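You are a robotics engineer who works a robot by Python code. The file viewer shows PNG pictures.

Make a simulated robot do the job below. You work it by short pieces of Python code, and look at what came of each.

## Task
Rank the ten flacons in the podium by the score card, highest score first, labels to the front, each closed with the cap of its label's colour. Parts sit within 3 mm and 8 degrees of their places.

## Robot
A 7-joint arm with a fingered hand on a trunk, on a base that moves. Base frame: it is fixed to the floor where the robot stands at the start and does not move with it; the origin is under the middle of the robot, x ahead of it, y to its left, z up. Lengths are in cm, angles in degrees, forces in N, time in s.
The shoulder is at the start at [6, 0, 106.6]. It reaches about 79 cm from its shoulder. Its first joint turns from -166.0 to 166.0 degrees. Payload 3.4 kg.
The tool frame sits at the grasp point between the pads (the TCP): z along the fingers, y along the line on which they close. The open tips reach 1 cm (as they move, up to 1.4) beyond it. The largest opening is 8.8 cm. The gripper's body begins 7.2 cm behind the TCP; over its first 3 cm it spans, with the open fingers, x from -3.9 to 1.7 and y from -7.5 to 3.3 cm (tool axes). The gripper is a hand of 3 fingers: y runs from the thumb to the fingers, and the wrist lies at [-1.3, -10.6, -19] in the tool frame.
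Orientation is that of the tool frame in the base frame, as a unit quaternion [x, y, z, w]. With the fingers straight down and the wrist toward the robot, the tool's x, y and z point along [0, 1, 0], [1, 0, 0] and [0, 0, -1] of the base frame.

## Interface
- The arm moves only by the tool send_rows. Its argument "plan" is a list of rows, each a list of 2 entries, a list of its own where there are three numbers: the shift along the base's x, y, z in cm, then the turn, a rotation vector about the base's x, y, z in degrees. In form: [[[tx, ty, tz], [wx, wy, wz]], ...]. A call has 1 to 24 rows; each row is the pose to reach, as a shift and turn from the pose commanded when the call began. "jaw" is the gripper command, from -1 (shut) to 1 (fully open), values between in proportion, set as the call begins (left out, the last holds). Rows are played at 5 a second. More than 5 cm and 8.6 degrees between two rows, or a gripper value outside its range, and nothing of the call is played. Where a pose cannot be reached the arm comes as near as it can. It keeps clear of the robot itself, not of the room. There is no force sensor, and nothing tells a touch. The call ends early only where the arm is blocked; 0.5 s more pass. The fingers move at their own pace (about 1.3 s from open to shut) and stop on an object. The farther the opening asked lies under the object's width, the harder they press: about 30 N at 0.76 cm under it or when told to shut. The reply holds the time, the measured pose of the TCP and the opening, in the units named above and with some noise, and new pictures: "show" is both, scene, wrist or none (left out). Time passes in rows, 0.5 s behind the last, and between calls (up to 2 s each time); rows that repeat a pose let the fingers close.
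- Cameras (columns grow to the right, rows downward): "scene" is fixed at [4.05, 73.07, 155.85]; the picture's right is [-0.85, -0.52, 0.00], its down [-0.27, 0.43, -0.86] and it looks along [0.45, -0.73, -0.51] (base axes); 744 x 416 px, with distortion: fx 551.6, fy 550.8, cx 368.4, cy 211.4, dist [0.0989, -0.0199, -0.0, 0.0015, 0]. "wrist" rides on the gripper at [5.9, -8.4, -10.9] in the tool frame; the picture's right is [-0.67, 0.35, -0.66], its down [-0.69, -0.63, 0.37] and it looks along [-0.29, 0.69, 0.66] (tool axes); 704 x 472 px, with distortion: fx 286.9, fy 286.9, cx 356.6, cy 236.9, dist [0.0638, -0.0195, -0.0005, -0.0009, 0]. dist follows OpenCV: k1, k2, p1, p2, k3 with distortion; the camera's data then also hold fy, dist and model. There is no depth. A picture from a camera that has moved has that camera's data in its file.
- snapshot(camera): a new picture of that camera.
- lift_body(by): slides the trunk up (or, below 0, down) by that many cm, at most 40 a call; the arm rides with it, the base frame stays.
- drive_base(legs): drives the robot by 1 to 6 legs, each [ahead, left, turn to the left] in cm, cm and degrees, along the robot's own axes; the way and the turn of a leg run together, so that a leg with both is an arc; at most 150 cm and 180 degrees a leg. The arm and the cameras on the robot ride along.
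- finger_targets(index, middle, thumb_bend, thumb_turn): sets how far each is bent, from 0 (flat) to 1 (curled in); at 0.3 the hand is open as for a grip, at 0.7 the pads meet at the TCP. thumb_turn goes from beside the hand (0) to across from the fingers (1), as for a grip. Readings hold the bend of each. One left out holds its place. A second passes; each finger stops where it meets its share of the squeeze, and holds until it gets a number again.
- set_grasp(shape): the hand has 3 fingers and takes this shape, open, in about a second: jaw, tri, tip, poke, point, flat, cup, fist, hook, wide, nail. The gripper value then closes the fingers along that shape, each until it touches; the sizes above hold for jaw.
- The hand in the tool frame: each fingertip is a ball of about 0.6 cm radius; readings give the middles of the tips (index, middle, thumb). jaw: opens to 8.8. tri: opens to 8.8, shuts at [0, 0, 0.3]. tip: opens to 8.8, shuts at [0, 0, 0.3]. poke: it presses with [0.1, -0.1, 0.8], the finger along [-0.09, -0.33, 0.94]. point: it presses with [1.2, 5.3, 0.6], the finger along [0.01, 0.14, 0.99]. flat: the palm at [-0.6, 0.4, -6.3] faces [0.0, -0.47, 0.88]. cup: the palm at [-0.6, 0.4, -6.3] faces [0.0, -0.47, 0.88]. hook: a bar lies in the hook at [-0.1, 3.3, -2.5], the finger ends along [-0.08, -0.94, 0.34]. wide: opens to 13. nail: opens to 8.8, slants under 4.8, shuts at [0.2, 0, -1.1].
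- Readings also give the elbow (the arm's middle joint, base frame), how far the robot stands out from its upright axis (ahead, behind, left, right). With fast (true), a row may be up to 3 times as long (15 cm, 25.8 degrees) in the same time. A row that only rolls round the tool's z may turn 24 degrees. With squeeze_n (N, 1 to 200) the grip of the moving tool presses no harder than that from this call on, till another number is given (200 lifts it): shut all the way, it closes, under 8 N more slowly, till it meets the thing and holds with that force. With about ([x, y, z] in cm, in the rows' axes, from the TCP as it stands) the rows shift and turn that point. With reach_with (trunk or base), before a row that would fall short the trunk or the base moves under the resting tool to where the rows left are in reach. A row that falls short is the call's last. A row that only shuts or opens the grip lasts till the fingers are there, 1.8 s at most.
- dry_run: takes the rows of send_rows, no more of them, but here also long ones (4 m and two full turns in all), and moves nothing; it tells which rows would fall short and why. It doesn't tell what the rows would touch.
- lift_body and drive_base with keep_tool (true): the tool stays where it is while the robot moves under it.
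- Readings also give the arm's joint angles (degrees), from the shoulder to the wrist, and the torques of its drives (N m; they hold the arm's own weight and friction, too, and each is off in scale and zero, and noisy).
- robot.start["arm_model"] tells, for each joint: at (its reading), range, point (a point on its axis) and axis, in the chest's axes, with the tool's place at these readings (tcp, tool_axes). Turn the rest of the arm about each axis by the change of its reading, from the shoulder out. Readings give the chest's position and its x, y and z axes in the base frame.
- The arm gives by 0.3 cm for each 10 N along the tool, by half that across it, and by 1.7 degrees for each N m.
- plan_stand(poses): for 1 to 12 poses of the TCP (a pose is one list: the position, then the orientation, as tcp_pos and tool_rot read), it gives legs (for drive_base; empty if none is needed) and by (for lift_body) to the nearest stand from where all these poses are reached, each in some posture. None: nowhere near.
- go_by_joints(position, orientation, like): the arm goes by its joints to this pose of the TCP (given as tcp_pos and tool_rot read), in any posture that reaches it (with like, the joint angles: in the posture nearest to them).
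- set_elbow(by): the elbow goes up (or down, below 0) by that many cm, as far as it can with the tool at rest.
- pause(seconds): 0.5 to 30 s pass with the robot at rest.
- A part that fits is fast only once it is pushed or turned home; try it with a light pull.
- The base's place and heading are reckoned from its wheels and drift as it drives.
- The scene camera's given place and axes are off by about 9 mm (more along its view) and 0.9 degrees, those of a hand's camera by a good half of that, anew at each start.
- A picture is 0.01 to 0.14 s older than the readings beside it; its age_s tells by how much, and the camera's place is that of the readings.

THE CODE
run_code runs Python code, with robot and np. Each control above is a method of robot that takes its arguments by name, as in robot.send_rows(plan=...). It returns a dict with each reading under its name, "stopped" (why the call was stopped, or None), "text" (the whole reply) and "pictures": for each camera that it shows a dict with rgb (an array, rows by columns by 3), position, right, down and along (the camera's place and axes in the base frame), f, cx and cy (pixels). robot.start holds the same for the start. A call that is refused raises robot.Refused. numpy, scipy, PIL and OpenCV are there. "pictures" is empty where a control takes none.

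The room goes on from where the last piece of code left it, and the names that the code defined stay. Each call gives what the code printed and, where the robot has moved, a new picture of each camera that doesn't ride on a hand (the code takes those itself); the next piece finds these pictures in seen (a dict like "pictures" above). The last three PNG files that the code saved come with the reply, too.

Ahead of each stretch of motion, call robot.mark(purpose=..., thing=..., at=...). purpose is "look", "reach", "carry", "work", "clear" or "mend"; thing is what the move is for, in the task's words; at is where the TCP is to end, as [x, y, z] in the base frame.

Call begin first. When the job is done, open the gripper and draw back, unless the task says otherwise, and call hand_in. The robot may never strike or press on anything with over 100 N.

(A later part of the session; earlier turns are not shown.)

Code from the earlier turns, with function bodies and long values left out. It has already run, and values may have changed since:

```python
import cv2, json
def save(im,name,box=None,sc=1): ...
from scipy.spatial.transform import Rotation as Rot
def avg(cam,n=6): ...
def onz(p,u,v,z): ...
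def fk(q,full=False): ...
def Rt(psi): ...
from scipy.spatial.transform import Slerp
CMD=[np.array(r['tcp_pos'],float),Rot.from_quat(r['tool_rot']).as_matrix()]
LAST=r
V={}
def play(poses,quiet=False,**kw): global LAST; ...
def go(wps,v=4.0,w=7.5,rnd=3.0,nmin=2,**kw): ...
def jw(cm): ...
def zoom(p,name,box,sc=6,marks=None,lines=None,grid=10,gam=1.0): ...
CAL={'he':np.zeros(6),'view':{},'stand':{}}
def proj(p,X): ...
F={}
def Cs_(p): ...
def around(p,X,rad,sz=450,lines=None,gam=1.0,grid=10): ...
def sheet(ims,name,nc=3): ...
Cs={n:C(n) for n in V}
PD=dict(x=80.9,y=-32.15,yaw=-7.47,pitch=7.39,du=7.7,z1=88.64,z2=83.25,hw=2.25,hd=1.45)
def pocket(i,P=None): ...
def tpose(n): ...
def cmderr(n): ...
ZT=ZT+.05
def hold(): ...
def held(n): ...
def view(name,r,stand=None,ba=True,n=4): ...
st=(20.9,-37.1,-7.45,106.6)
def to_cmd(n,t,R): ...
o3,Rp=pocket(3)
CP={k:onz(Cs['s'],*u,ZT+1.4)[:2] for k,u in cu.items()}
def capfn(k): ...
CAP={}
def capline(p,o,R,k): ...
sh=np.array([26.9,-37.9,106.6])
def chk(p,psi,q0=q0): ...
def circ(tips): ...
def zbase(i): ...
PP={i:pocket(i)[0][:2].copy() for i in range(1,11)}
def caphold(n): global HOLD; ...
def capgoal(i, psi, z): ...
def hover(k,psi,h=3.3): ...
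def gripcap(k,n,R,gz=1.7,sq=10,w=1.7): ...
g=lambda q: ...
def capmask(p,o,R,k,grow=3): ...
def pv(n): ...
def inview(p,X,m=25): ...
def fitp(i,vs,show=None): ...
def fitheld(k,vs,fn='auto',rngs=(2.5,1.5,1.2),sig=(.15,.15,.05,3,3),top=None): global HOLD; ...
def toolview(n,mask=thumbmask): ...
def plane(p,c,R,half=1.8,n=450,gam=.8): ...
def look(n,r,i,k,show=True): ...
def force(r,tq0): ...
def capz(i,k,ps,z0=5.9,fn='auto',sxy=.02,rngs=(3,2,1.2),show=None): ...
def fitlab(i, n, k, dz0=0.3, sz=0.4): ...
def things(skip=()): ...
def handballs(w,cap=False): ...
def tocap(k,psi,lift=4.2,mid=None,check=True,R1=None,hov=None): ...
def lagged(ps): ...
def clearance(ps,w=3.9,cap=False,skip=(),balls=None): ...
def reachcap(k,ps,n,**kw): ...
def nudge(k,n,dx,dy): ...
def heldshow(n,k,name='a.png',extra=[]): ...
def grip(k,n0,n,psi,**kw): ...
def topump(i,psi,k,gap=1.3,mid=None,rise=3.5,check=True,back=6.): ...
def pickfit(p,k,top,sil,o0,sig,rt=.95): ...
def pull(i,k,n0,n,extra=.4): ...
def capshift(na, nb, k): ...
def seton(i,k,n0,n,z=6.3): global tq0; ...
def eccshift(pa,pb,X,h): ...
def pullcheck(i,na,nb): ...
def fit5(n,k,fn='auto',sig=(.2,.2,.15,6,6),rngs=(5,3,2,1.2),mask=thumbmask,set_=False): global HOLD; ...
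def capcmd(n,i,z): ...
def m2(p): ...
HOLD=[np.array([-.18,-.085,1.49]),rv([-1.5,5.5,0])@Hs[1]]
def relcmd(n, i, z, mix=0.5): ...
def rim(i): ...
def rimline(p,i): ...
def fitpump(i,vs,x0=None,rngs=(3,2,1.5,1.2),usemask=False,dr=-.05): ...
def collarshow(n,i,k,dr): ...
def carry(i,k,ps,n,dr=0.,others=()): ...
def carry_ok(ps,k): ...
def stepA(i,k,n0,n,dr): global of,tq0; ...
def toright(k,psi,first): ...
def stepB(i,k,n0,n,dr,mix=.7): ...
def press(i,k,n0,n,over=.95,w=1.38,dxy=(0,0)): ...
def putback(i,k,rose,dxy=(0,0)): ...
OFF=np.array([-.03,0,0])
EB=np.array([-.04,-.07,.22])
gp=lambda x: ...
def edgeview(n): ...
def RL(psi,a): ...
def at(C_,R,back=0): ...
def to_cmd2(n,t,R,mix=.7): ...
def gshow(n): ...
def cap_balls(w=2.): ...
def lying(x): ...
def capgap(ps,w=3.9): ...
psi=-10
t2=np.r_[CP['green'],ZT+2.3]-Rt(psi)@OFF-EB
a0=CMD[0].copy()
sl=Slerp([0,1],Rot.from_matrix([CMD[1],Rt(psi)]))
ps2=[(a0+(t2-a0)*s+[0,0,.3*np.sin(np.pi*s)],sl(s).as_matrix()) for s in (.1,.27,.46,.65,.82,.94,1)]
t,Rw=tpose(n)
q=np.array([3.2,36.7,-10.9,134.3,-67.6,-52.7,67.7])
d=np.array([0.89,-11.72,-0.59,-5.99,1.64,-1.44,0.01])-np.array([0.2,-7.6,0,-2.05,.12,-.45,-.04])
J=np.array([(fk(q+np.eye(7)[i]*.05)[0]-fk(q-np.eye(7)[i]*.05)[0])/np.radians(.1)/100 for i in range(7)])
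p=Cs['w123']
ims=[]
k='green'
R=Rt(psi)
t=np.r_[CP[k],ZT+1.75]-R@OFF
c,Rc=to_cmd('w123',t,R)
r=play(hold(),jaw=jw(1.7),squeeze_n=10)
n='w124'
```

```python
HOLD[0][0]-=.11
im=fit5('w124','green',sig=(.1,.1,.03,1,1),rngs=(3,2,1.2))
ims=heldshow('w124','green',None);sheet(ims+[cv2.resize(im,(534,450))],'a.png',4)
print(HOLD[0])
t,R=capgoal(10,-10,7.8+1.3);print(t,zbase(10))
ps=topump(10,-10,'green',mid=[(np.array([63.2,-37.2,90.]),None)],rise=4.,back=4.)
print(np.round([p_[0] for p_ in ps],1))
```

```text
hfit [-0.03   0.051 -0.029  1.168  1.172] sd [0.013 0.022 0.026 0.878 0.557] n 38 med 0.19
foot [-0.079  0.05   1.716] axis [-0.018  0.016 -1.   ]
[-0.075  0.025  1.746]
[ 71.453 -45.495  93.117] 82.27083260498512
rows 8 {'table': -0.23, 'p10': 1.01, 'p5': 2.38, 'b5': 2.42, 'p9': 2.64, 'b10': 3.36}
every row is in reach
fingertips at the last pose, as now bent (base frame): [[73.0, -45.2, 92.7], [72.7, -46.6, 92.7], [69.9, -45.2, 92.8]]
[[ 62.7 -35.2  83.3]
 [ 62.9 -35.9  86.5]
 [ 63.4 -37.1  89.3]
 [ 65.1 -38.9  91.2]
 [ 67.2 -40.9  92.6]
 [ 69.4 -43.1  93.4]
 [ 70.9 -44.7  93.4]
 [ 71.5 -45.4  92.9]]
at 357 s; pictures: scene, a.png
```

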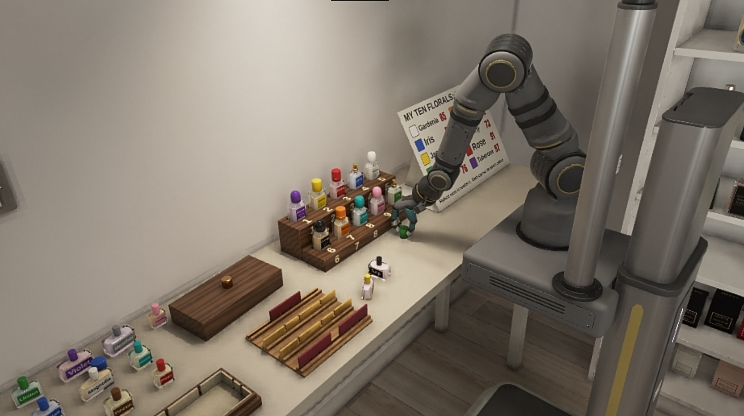

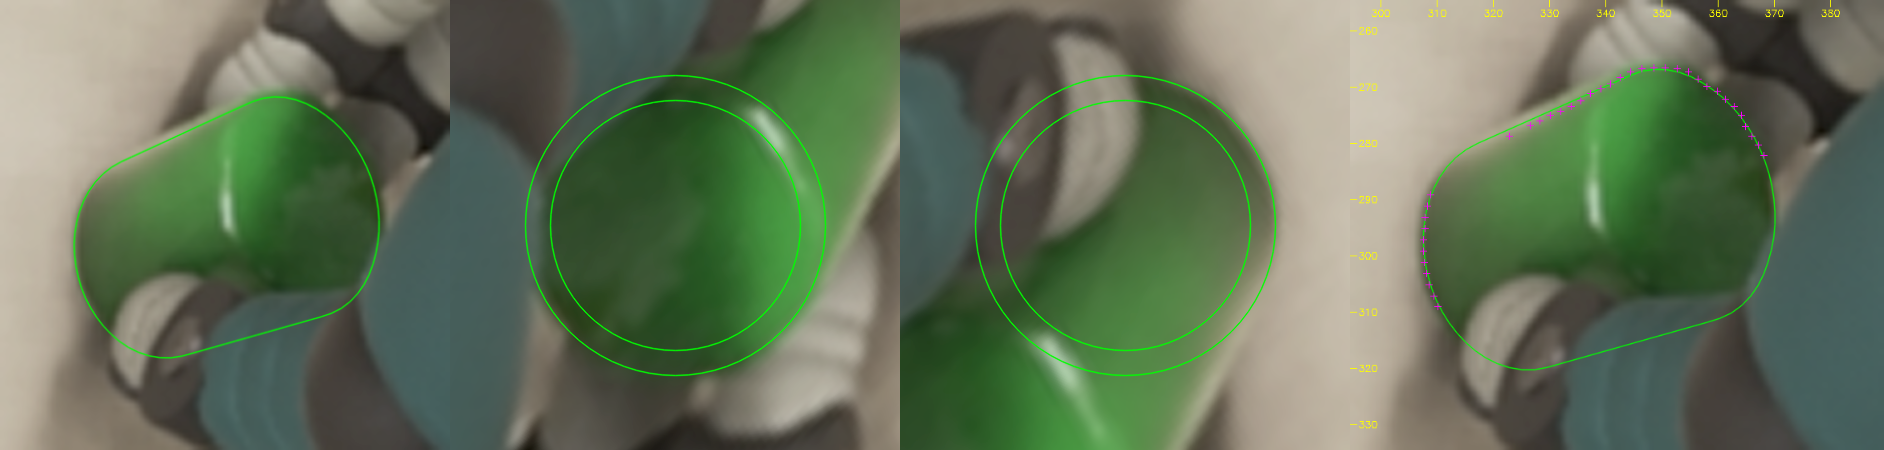

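```python
HOLD[0][:2]=[-.09,.04]
ps=topump(10,-10,'green',mid=[(np.array([63.2,-37.2,90.]),None)],rise=4.,back=4.)
if carry_ok(ps,'green'): r=carry(10,'green',ps,'w125',dr=.03)
```

```text
rows 8 {'table': -0.23, 'p10': 1.01, 'p5': 2.4, 'b5': 2.43, 'p9': 2.64, 'b10': 3.36}
every row is in reach
fingertips at the last pose, as now bent (base frame): [[73.0, -45.2, 92.7], [72.7, -46.6, 92.7], [69.9, -45.2, 92.8]]
every row is in reach
fingertips at the last pose, as now bent (base frame): [[73.0, -45.2, 92.7], [72.7, -46.6, 92.7], [69.9, -45.2, 92.8]]
t 359.6 tcp [71.45, -45.45, 92.94] err [-0.03  -0.042  0.043] rerr [-0.064  0.009  0.184] w 1.99 q [-11.5, 15.6, -17.1, 118.8, 29.4, 11.0, -28.2] 
   tips [[0.62, 1.53, 0.32], [-0.98, 1.39, 0.31], [-0.02, -1.59, 0.17]] tq [0.21, -7.72, -0.16, -4.65, 0.11, -0.37, -0.01] chestz 106.58
he [ 0.238 -0.282 -1.165  0.427 -0.148  0.36 ] +- [0.013 0.012 0.023 0.025 0.025 0.021] stand {0: array([-0.098, -0.138,  0.166]), 2: array([-0.01 ,  0.016, -0.052])} cost 272.7891100473042
tips [[0.5, 1.1], [-2.9, 0.0], [-3.2, 1.6], [-1.3, 0.6], [-1.5, 1.0], [1.4, -0.9]]
w125 4 [ 0.032 -0.047 -0.058 -0.125 -0.009  0.072]
ZT 80.177 pod 81.056 -31.836 -7.46
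(array([-0.074, -0.049,  0.12 ]), array([0.076, 0.073, 0.053])) (array([-0.056,  0.043]), np.float64(1.6334258120762002), array([ 65.552, 124.449, -88.737]))
fit [ 71.452 -45.514  -0.002  -0.011] 
  sd [0.02  0.02  0.04  0.007] n 24 / 48 med 0.15
10 off centre [ 0.035 -0.02 ]
pump single [ 71.452 -45.514] joint [ 71.452 -45.514] before [ 71.457 -45.569]
at 360 s; pictures: scene, a.png
```

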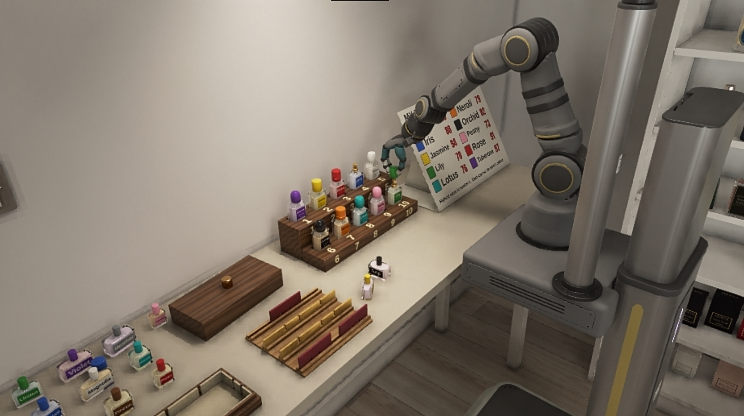

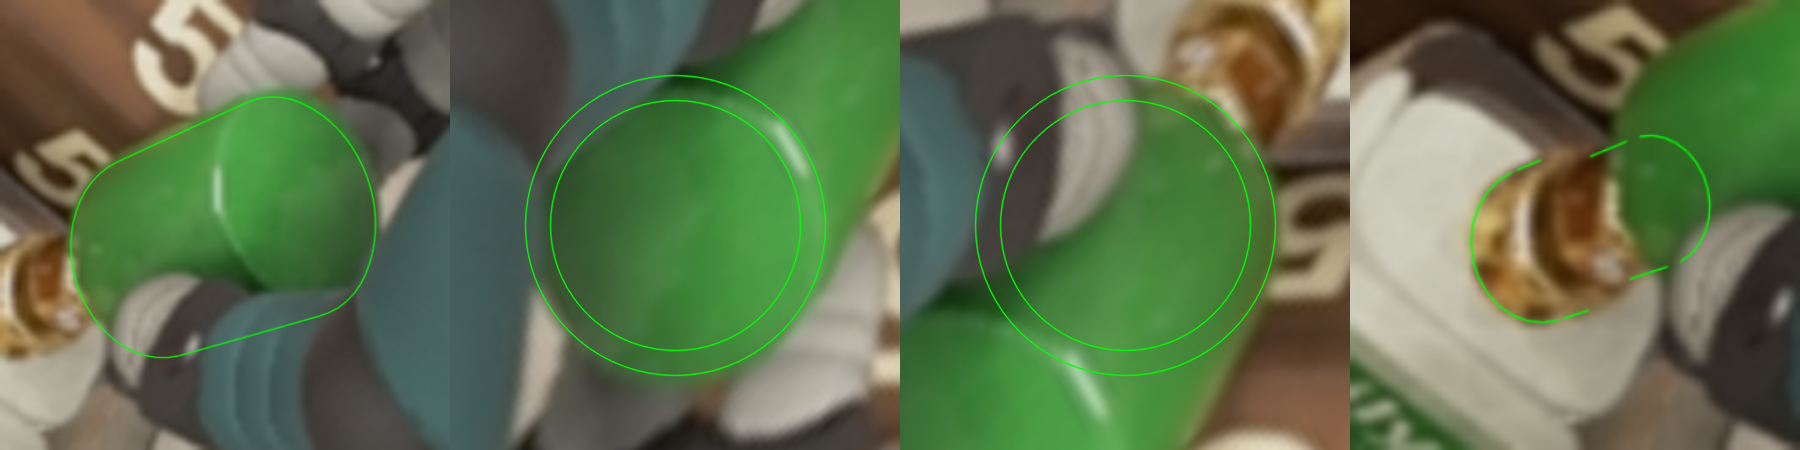

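```python
H0=[HOLD[0].copy(),HOLD[1].copy()]
im=fit5('w125','green',sig=(.1,.1,.03,2,2),rngs=(3,2,1.2))
im2=fit5('w125','green',sig=(.1,.1,.01,.3,.3),rngs=(3,2,1.2))
sheet([im,im2],'a.png',2)
```

```text
hfit [ 0.001  0.09  -0.034  1.665  0.896] sd [0.014 0.022 0.027 1.035 0.522] n 44 med 0.18
foot [-0.068  0.092  1.711] axis [-0.013  0.025 -1.   ]
hfit [-0.002  0.12  -0.005  0.047  0.183] sd [0.007 0.011 0.01  0.278 0.216] n 44 med 0.24
foot [-0.088  0.159  1.74 ] axis [-0.001 -0.004 -1.   ]
at 360 s; pictures: a.png
```

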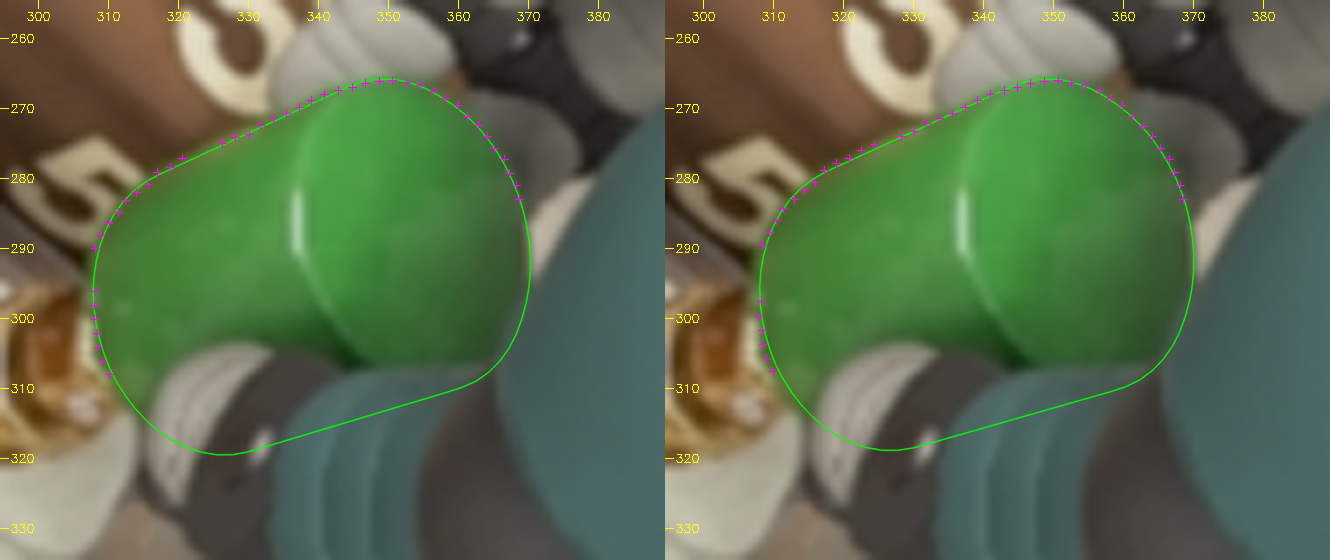

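```python
HOLD[0][:2]=[-.08,.07]
stepA(10,'green','w125','w126',.0)
```

```text
[-0.029  0.046 -0.729] [-0.076 -0.073 -0.   ]
t 361.1 tcp [71.57, -45.25, 90.91] err [0.119 0.113 0.092] rerr [0.1   0.156 0.184] w 1.91 q [-5.6, 18.0, -10.7, 119.4, 33.6, 7.6, -33.0] 
   tips [[0.53, 1.48, 0.23], [-0.99, 1.41, 0.3], [-0.02, -1.59, 0.17]] tq [0.18, -8.47, 0.01, -4.41, 0.07, -0.39, 0.02] chestz 106.58
F -0.7821707617794009
he [ 0.238 -0.281 -1.165  0.427 -0.148  0.36 ] +- [0.013 0.012 0.023 0.024 0.025 0.021] stand {0: array([-0.097, -0.137,  0.165]), 2: array([-0.009,  0.014, -0.052])} cost 273.45302240798816
tips [[0.5, 1.1], [-2.9, 0.0], [-3.2, 1.6], [-1.3, 0.6], [-1.5, 1.1], [1.4, -0.9]]
w126 4 [ 0.017 -0.049  0.012 -0.02  -0.008 -0.005]
ZT 80.177 pod 81.057 -31.838 -7.46
foot [-0.008  0.026  7.017] (array([-0.047, -0.044,  0.218]), array([0.234, 0.335, 0.04 ]))
at 361 s; pictures: scene, a.png
```

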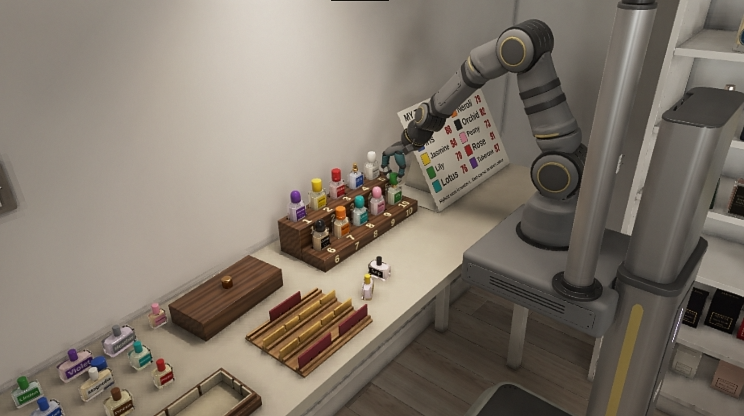

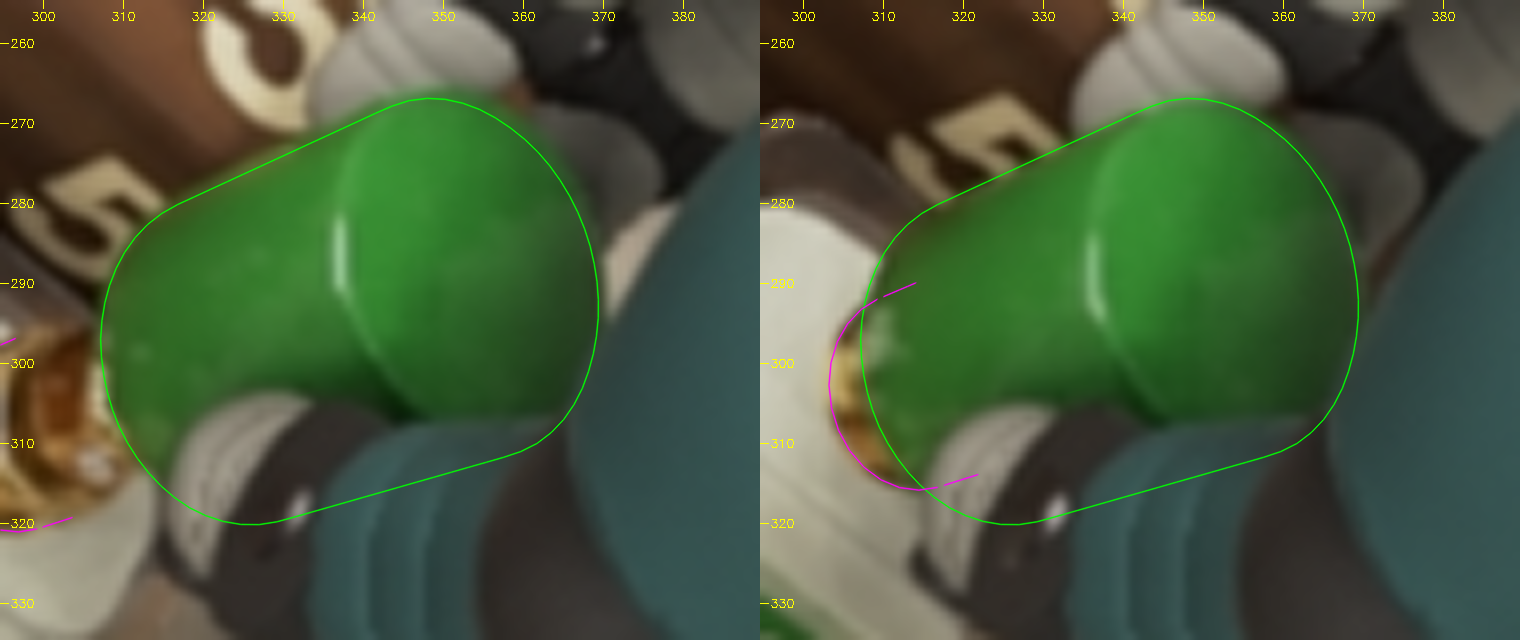

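```python
HOLD[0][:2]=[-.10,.02]
stepB(10,'green','w126','w127',.0,mix=.8)
```

```text
[ 0.051 -0.005 -0.119]
t 362.5 tcp [71.72, -45.41, 90.25] err [ 0.218 -0.042  0.151] rerr [-0.079  0.285  0.183] w 1.8 q [-3.5, 19.0, -8.3, 119.7, 34.4, 5.6, -34.2] 
   tips [[0.51, 1.54, 0.29], [-0.99, 1.41, 0.28], [-0.04, -1.69, 0.31]] tq [0.06, -8.36, 0.01, -4.3, 0.05, -0.36, 0.02] chestz 106.58
F -0.5175363361104824
he [ 0.237 -0.281 -1.166  0.427 -0.146  0.36 ] +- [0.013 0.012 0.023 0.024 0.025 0.021] stand {0: array([-0.098, -0.138,  0.166]), 2: array([-0.009,  0.015, -0.052])} cost 273.8004906474054
tips [[0.5, 1.1], [-2.9, 0.0], [-3.2, 1.6], [-1.3, 0.6], [-1.5, 1.0], [1.4, -0.9]]
w127 4 [-0.004  0.012  0.022  0.026  0.004 -0.035]
ZT 80.177 pod 81.058 -31.837 -7.47
foot [ 0.027 -0.02   6.296] (array([-0.02 , -0.061,  0.214]), array([-0.069,  0.268,  0.043]))
at 363 s; pictures: scene, a.png
```

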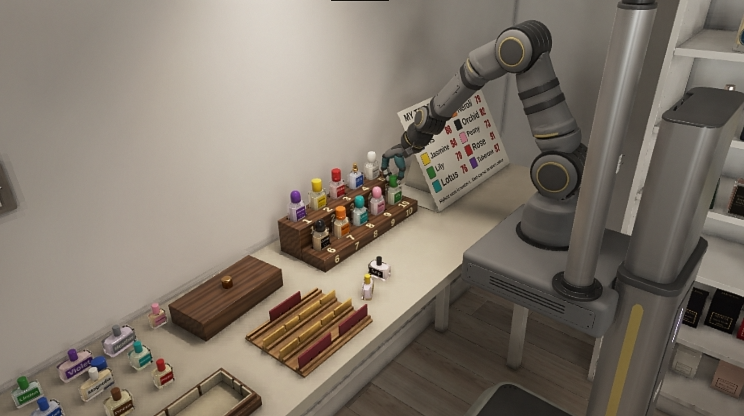

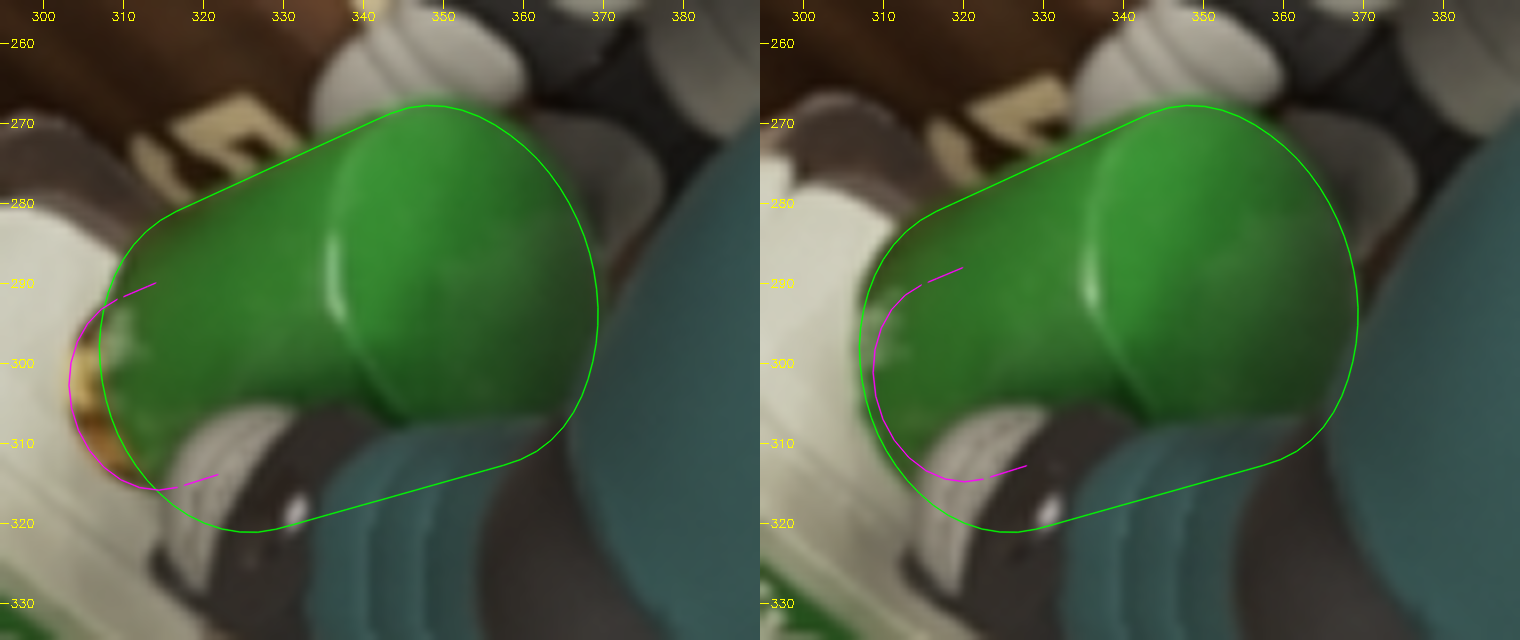

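```python
F_,x=press(10,'green','w127','w128',w=1.3)
sheet([collarshow(m,10,'green',0) for m in('w127','w128')],'a.png',2)
```

```text
t 364.4 tcp [71.52, -45.44, 89.57] err [ 0.018 -0.072  0.818] rerr [-0.048 -0.287  0.184] w 1.79 q [0.7, 20.0, -3.8, 119.9, 35.5, 3.5, -36.1] 
   tips [[0.64, 1.35, 0.38], [-0.88, 1.19, 0.27], [0.08, -1.6, 0.26]] tq [0.64, -0.03, 0.16, 1.31, -0.18, 0.9, -0.17] chestz 106.67
F 17.26632331622607
he [ 0.238 -0.281 -1.165  0.427 -0.149  0.36 ] +- [0.013 0.012 0.023 0.024 0.025 0.021] stand {0: array([-0.097, -0.136,  0.165]), 2: array([-0.01 ,  0.015, -0.052])} cost 274.39738606005807
tips [[0.5, 1.1], [-2.9, 0.0], [-3.2, 1.6], [-1.3, 0.6], [-1.5, 1.0], [1.4, -0.9]]
w128 5 [-0.018  0.018 -0.039 -0.02   0.02  -0.002]
ZT 80.177 pod 81.055 -31.837 -7.47
(array([-0.061, -0.115,  0.968]), array([-0.148, -0.225, -0.037]))
hfit [-0.022 -0.017  5.992  0.006] sd [0.016 0.017 0.025 0.012] n 26 med 0.21
at 364 s; pictures: scene, b.png, a.png
```

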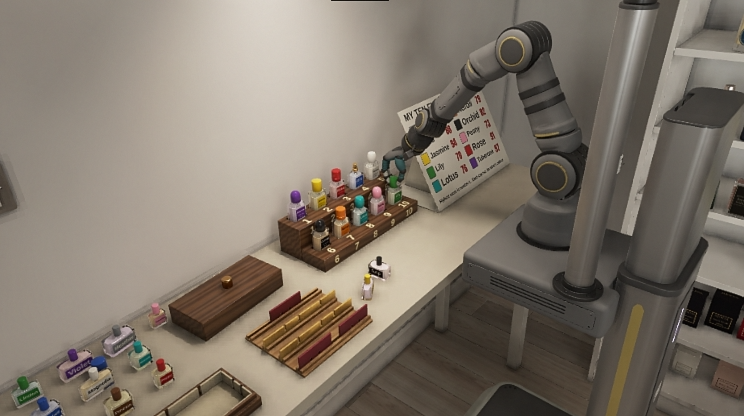

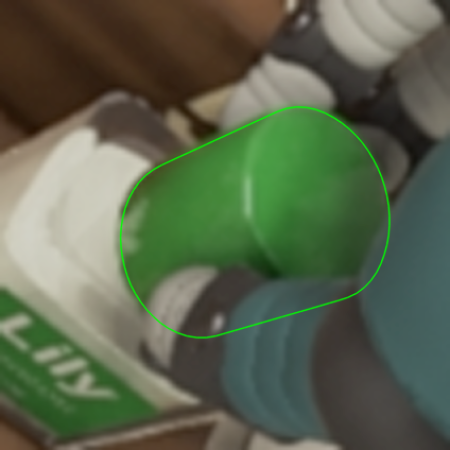

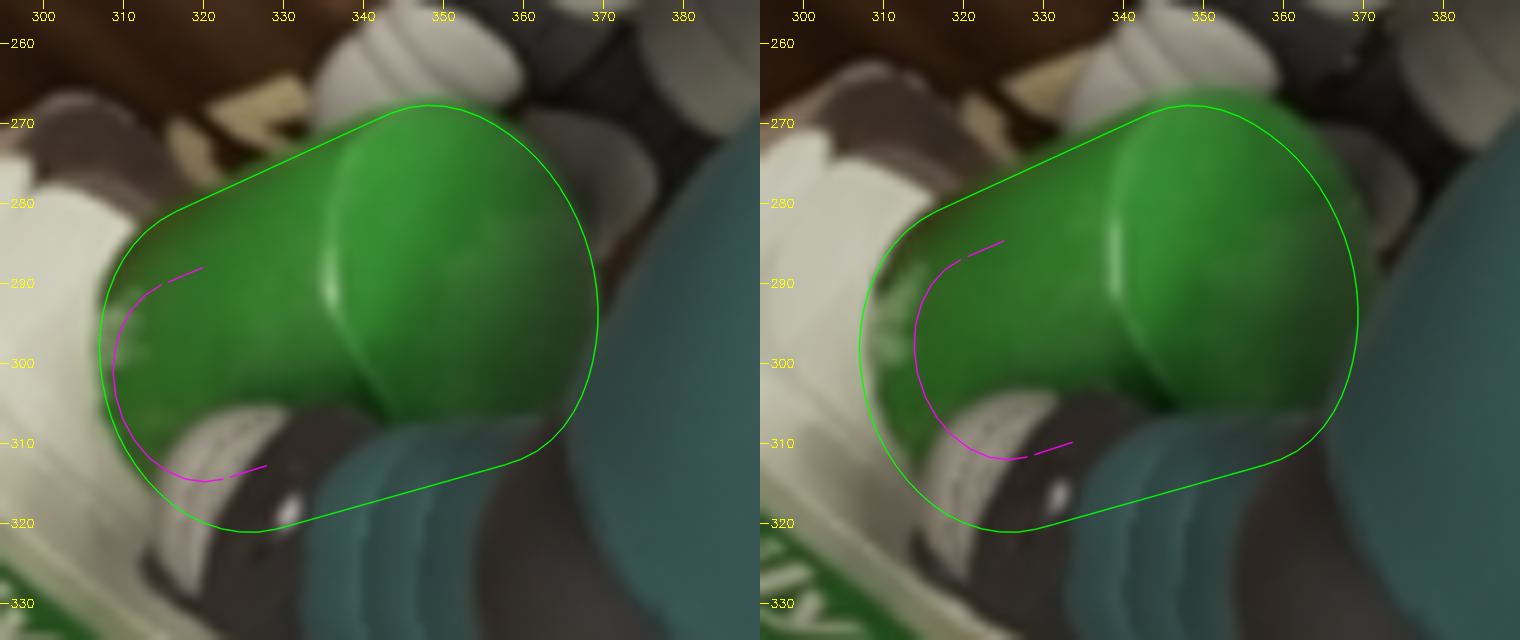

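```python
rose=pull(10,'green','w128','w129',.4);out=pullcheck(10,'w128','w129')
```

```text
t 365.6 tcp [71.5, -45.38, 90.02] err [-0.002 -0.012 -0.   ] rerr [-0.006  0.197  0.184] w 1.68 q [-2.6, 19.2, -7.4, 119.7, 34.5, 5.3, -34.6] 
   tips [[0.56, 1.52, 0.41], [-0.93, 1.31, 0.28], [0.08, -1.6, 0.26]] tq [-0.26, -9.44, -0.26, -4.86, 0.02, -0.39, 0.06] chestz 106.66
F -2.6298323871665423
he [ 0.239 -0.282 -1.164  0.426 -0.151  0.361] +- [0.013 0.012 0.022 0.024 0.025 0.021] stand {0: array([-0.096, -0.134,  0.163]), 2: array([-0.01 ,  0.015, -0.052])} cost 275.55195680462737
tips [[0.5, 1.0], [-2.9, 0.0], [-3.2, 1.6], [-1.3, 0.6], [-1.5, 1.0], [1.4, -0.9]]
w129 4 [-0.021 -0.006 -0.064 -0.031  0.022 -0.022]
ZT 80.177 pod 81.055 -31.838 -7.46
rise of tool [0.034 0.018 0.424]
fit [ 71.423 -45.543  -9.128   0.108] 
  sd [0.025 0.035 0.27  0.069] n 40 / 40 med 0.11
fit [ 71.357 -45.53   -6.681   0.451] 
  sd [0.027 0.037 0.266 0.076] n 40 / 40 med 0.23
flacon rose [-0.066  0.013  2.446  0.343]
10 {'number': (-0.003, 0.997), 'label': (0.272, 0.96), 'cap': (0.179, 0.978)}
at 366 s; pictures: scene, a.png
```

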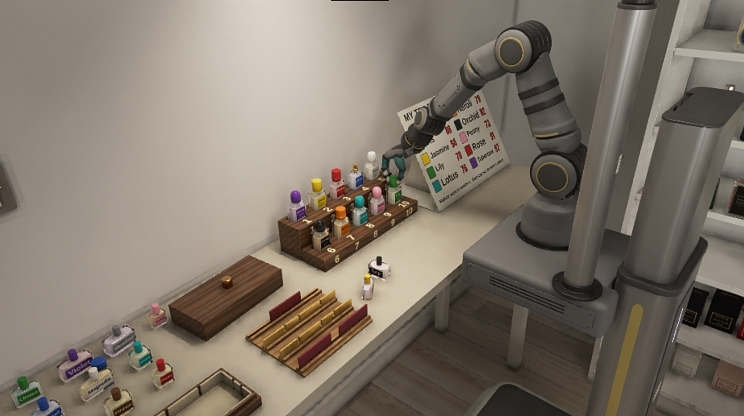

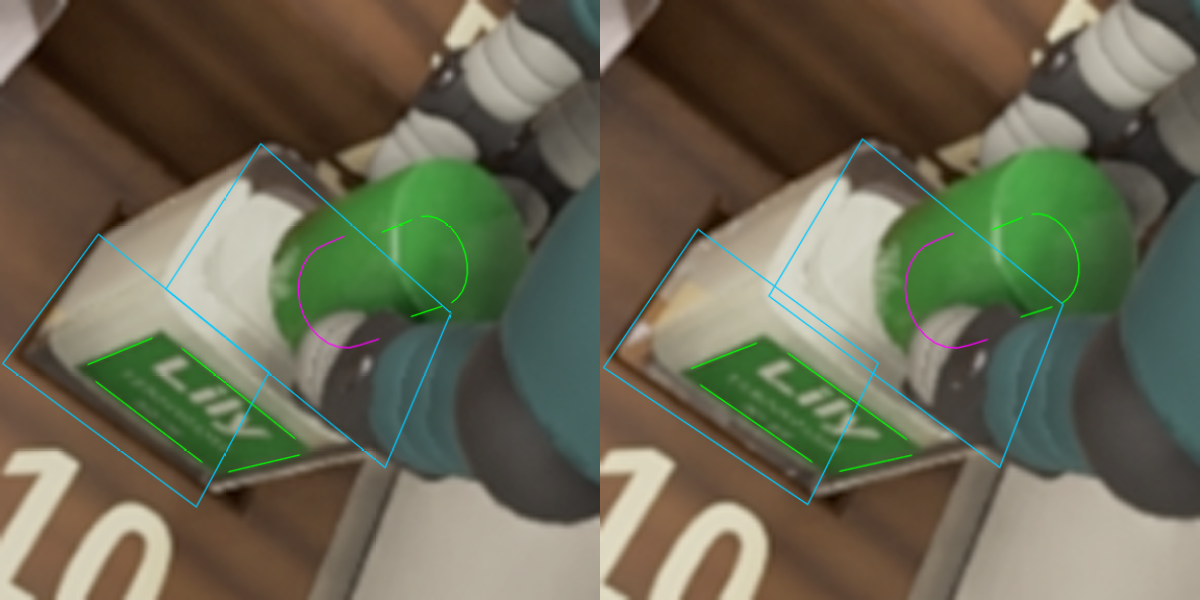

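```python
putback(10,'green',.27)
print(LAST['text'])
```

```text
t 366.6 tcp [71.39, -45.62, 89.91] err [-0.112 -0.252  0.36 ] rerr [-0.006  0.197  0.184] w 1.82 q [-1.3, 19.4, -6.0, 120.0, 34.9, 4.6, -35.2] 
   tips [[0.48, 1.53, 0.27], [-0.93, 1.31, 0.28], [0.08, -1.6, 0.26]] tq [-0.07, -6.87, 0.71, -3.41, 0.12, -0.19, 0.02] chestz 106.68
F 2.548156886188571
time_s: 368.4
tcp_pos: [71.34, -45.57, 89.88]
tool_rot: [0.765, 0.644, -0.001, 0.002]
width: 3.81
shape: jaw
bend: [0.53, 0.52, 0.52, 1.0]
fingertips: [[0.53, 2.39, 0.39], [-0.89, 2.47, 0.28], [0.05, -2.55, 0.24]]
joint angles: [-1.2, 19.3, -5.8, 120.1, 34.9, 4.5, -35.3]
joint torques: [0.17, -8.26, 0.1, -4.34, 0.06, -0.57, 0.05]
elbow: [38.59, -39.48, 130.03]
joints allow a turn about the tool's z of: [0.0, -190.0]
trunk travel left (down, up): [-54.0, 5.0]
robot x, y, heading: [20.9, -37.12, -7.4]
stands out: [56.5, 27.2, 26.4, 27.6]
chest position: [20.95, -37.1, 106.73]
chest axes: [[0.9915, -0.1302, 0.0008], [0.1302, 0.9915, -0.0005], [-0.0007, 0.0006, 1.0]]
at 368 s; pictures: scene
```

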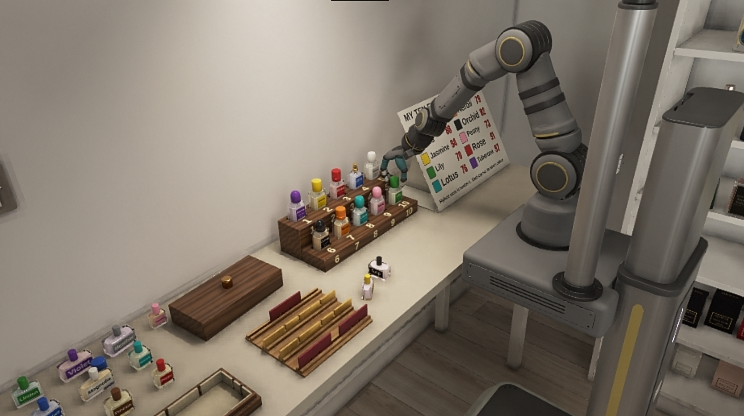

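```python
print(list(V.keys())[:30]);print(CAL['stand'],st,sh)
S=Cs_(avg('scene',10))
save(zoom(S,None,(0,290,200,416),7,gam=.9),'a.png')
```

```text
['w1', 'w2', 'w3', 'w0', 's', 'w4', 'w5', 'w6', 'w7', 'w8', 'w9', 'w10', 'w11', 'w12', 'w13', 'w14', 'w15', 'w16', 'w17', 'w18', 'w19', 'w20', 'w21', 'w22', 'w23', 'w24', 'w25', 'w26', 'w27', 'w28']
{0: array([-0.096, -0.134,  0.163]), 2: array([-0.01 ,  0.015, -0.052])} (20.9, -37.1, -7.45, 106.6) [ 26.9 -37.9 106.6]
at 368 s; pictures: a.png
```

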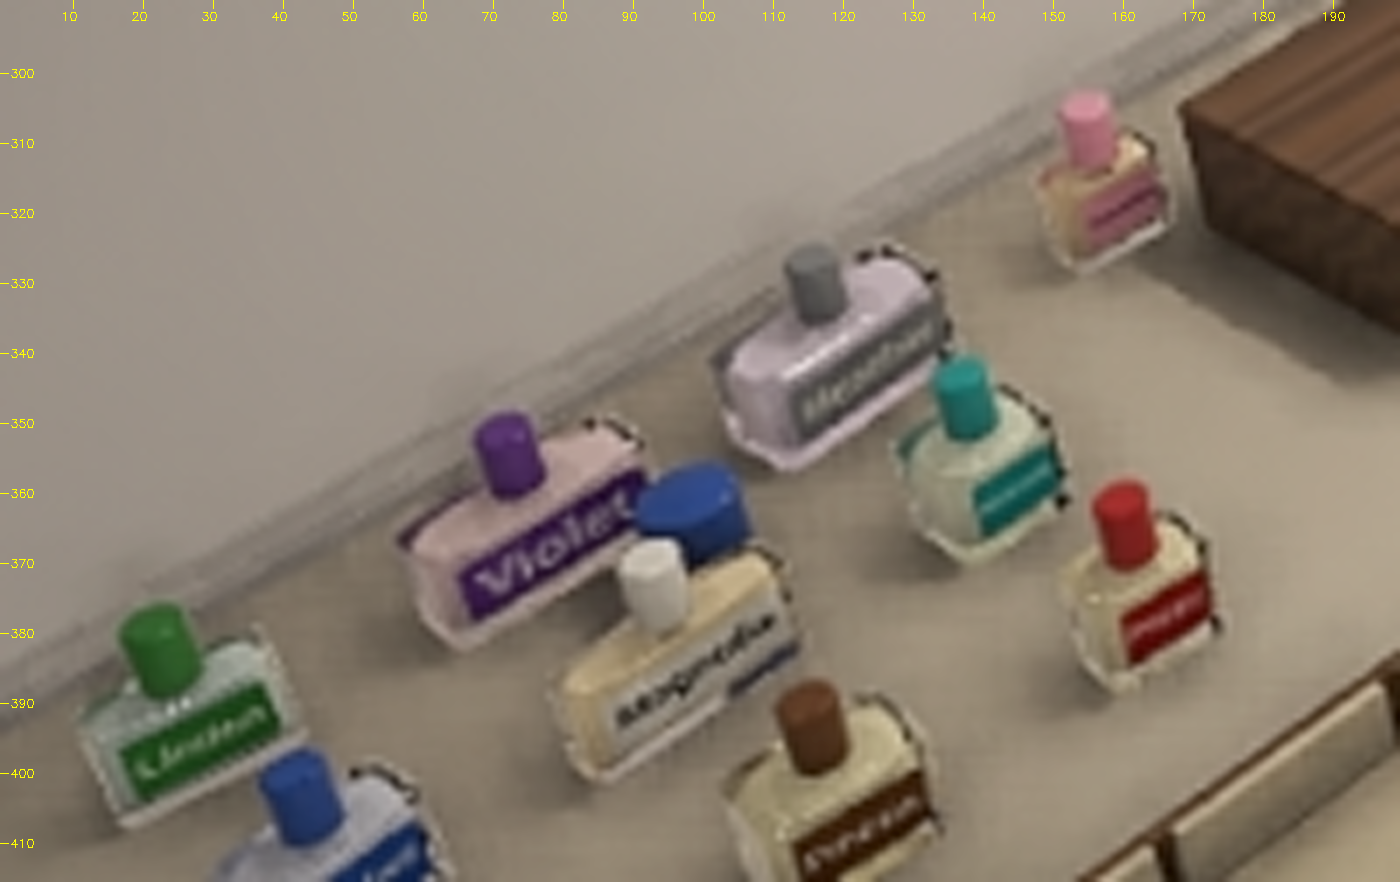

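```python
X=np.r_[CP['blue'],ZT+1.5];ims=[]
for n in V:
    if n=='s': continue
    p=Cs[n];d=X-p['position']
    if d@p['along']<=0: continue
    ang=np.degrees(np.arccos(d@p['along']/np.linalg.norm(d)))
    if ang>55: continue
    u=proj(p,X)[0]
    if 5<u[0]<699 and 5<u[1]<467: print(n,u.round(),np.linalg.norm(d).round(),p['position'].round());ims.append(around(p,X,14,450,grid=10))
if ims: sheet(ims[:8],'a.png',4)
uv=lambda X:((np.array(X)-o3)@Rp).round(2)
for nm,(u,v) in dict(violetFL=(65.5,382),violetFR=(92,365),violetBL=(60,376),magFL=(86,401.3),magFR=(114,385),magBL=(81,395),heatherFL=(112,356.5),heatherFR=(135,342),tealFL=(138,370),tealFR=(152,361.5),redFL=(159.5,388.5),lindenFL=(18,407.5),lindenFR=(44,394)).items(): X_=onz(S,u,v,ZT);print(nm,X_.round(1),uv(X_))
for z in (4.5,5,5.5):
    print(z,{nm:uv(onz(S,u,v,ZT+z))[:2].tolist() for nm,(u,v) in dict(violet=(71.8,351.5),mag=(92.7,369.5),heather=(115.8,327),teal=(137,343.3),red=(159.8,361),brown=(115,390),linden=(21.7,379),blue2=(42,399.5)).items()})
for z in (2.4,2.66): X_=onz(S,98,361,ZT+z);print(X_,uv(X_))
print(o3,Rp)
```

```text
w19 [456. 157.] 57.0 [ 70. -15. 103.]
w20 [480. 134.] 56.0 [ 69. -15.  97.]
w30 [478. 142.] 103.0 [ 45. -56. 101.]
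w31 [495. 130.] 101.0 [ 45. -56.  95.]
w32 [432. 116.] 65.0 [ 66. -23. 100.]
w33 [445. 110.] 64.0 [ 66. -23.  98.]
w34 [460. 145.] 79.0 [ 49. -31. 100.]
w35 [482. 136.] 77.0 [ 49. -31.  95.]
w36 [443. 105.] 72.0 [ 65. -31.  99.]
w37 [455.  90.] 71.0 [ 65. -30.  97.]
w38 [478. 101.] 127.0 [ 43. -82. 100.]
w39 [493.  92.] 126.0 [ 43. -82.  95.]
w40 [448.  97.] 79.0 [ 64. -38.  99.]
w41 [455.  80.] 78.0 [ 63. -38.  97.]
w42 [470. 103.] 107.0 [ 46. -62. 101.]
w43 [483.  93.] 106.0 [ 45. -62.  94.]
w44 [449.  84.] 86.0 [ 62. -45.  99.]
w45 [459.  64.] 85.0 [ 62. -45.  97.]
w46 [420. 179.] 88.0 [ 50. -44.  95.]
w47 [437. 182.] 88.0 [ 50. -44.  89.]
w48 [440.  66.] 93.0 [ 58. -52.  94.]
w49 [451.  61.] 93.0 [ 57. -52.  92.]
w50 [448.  28.] 94.0 [ 43. -46.  97.]
w51 [462.  16.] 93.0 [ 43. -46.  94.]
w62 [493. 117.] 86.0 [ 44. -37.  98.]
w63 [509. 107.] 86.0 [ 44. -38.  94.]
w64 [371.  18.] 78.0 [ 64. -36. 105.]
w69 [378.   7.] 77.0 [ 64. -36. 102.]
w70 [531. 174.] 95.0 [ 42. -46.  98.]
w71 [545. 167.] 95.0 [ 42. -46.  94.]
w76 [546. 224.] 83.0 [ 43. -33.  97.]
w77 [565. 217.] 82.0 [ 43. -33.  94.]
w79 [255.  17.] 64.0 [ 73. -21. 109.]
w117 [ 7. 30.] 83.0 [ 52. -38.  96.]
w118 [38. 71.] 84.0 [ 52. -40.  94.]
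violetFL [91.3 39.9 80.2] [ 0.86 72.47 -8.78]
violetFR [91.  34.9 80.2] [ 1.21 67.54 -8.78]
violetBL [93.5 39.5 80.2] [ 3.14 72.38 -8.78]
magFL [84.  40.8 80.2] [-6.49 72.43 -8.78]
magFR [83.1 36.1 80.2] [-6.81 67.62 -8.78]
magBL [86.1 40.4 80.2] [-4.39 72.27 -8.78]
heatherFL [89.7 31.7 80.2] [ 0.36 64.16 -8.78]
heatherFR [89.3 26.9 80.2] [ 0.59 59.37 -8.78]
tealFL [82.4 31.6 80.2] [-6.86 63.07 -8.78]
tealFR [82.  28.8 80.2] [-6.94 60.3  -8.78]
redFL [75.3 32.6 80.2] [-14.08  63.17  -8.78]
lindenFL [92.8 47.2 80.2] [ 1.45 79.95 -8.78]
lindenFR [91.9 43.4 80.2] [ 1.03 76.01 -8.78]
4.5 {'violet': [2.05, 69.65], 'mag': [-5.35, 69.6], 'heather': [2.07, 61.42], 'teal': [-5.39, 61.41], 'red': [-12.86, 61.42], 'brown': [-12.92, 69.68], 'linden': [2.12, 77.87], 'blue2': [-5.32, 77.82]}
5 {'violet': [1.41, 69.83], 'mag': [-5.94, 69.78], 'heather': [1.43, 61.65], 'teal': [-5.98, 61.65], 'red': [-13.4, 61.65], 'brown': [-13.46, 69.86], 'linden': [1.48, 77.98], 'blue2': [-5.91, 77.94]}
5.5 {'violet': [0.77, 70.0], 'mag': [-6.54, 69.95], 'heather': [0.79, 61.88], 'teal': [-6.57, 61.88], 'red': [-13.94, 61.88], 'brown': [-14.0, 70.03], 'linden': [0.84, 78.1], 'blue2': [-6.5, 78.06]}
[88.222 35.011 82.577] [-1.55 67.24 -6.38]
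[87.925 35.147 82.837] [-1.87 67.34 -6.12]
[ 81.047 -31.868  88.958] [[ 0.992  0.13   0.   ]
 [-0.13   0.992 -0.   ]
 [-0.     0.     1.   ]]
at 368 s; pictures: a.png
```

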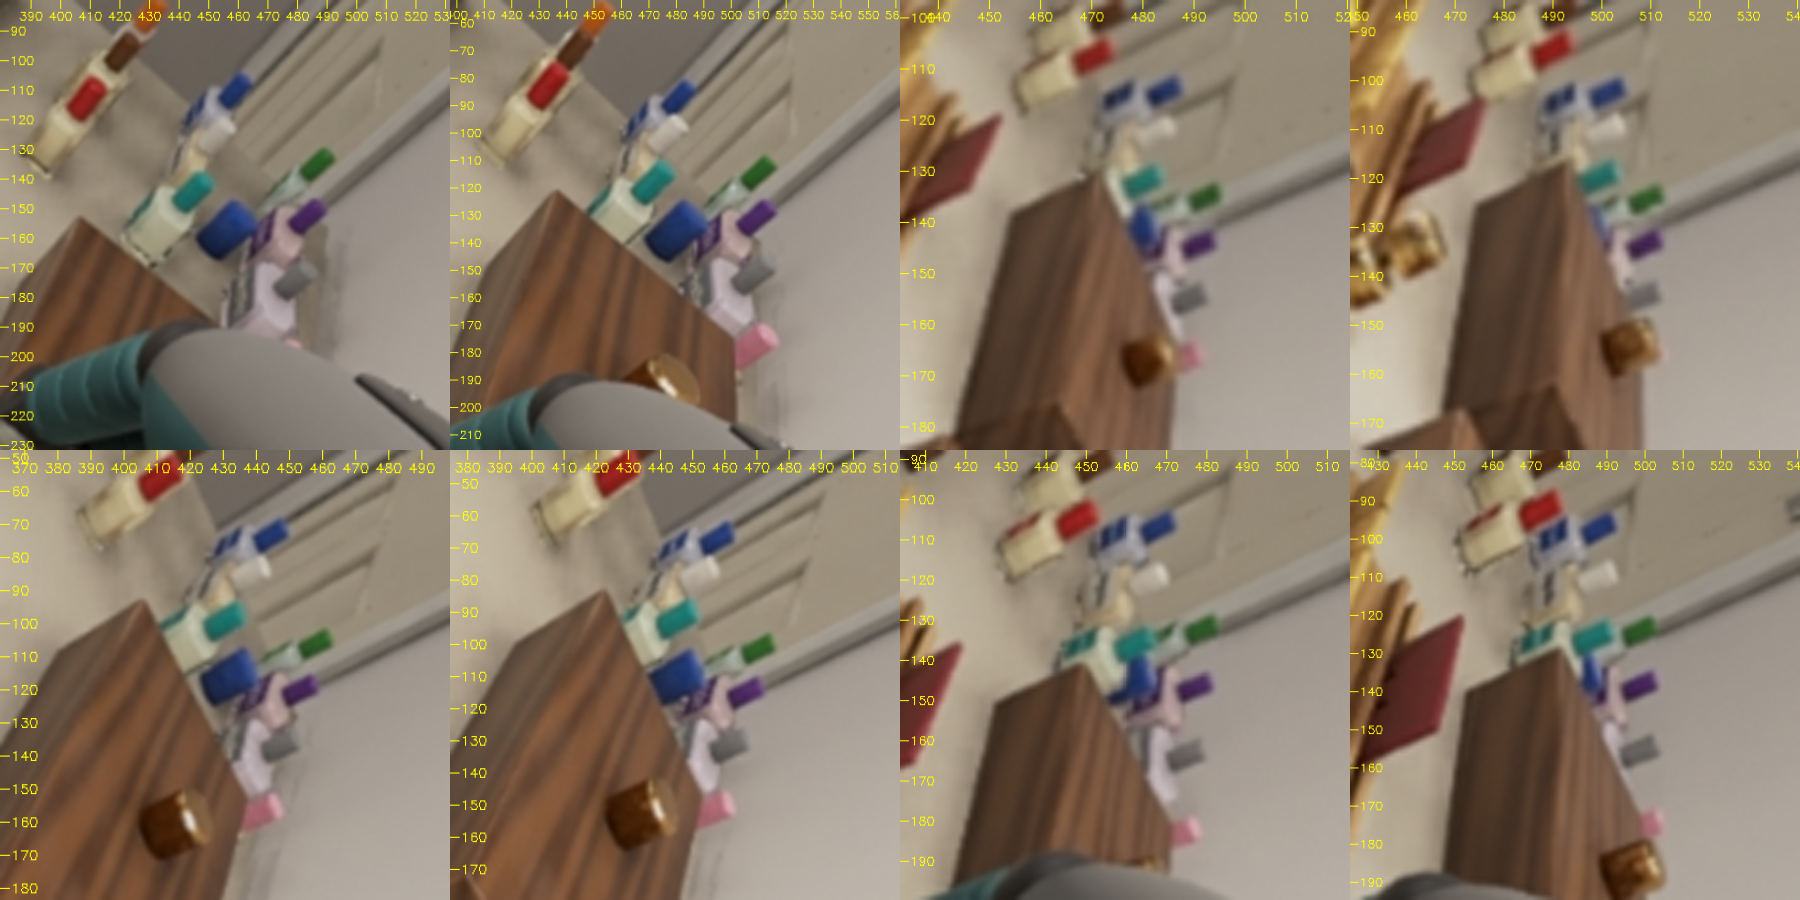

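```python
save(zoom(Cs['w19'],None,(400,95,505,200),9,gam=.85),'a.png')
save(zoom(S,None,(55,340,125,405),14,gam=.8),'b.png')
```

```text
at 368 s; pictures: a.png, b.png
```

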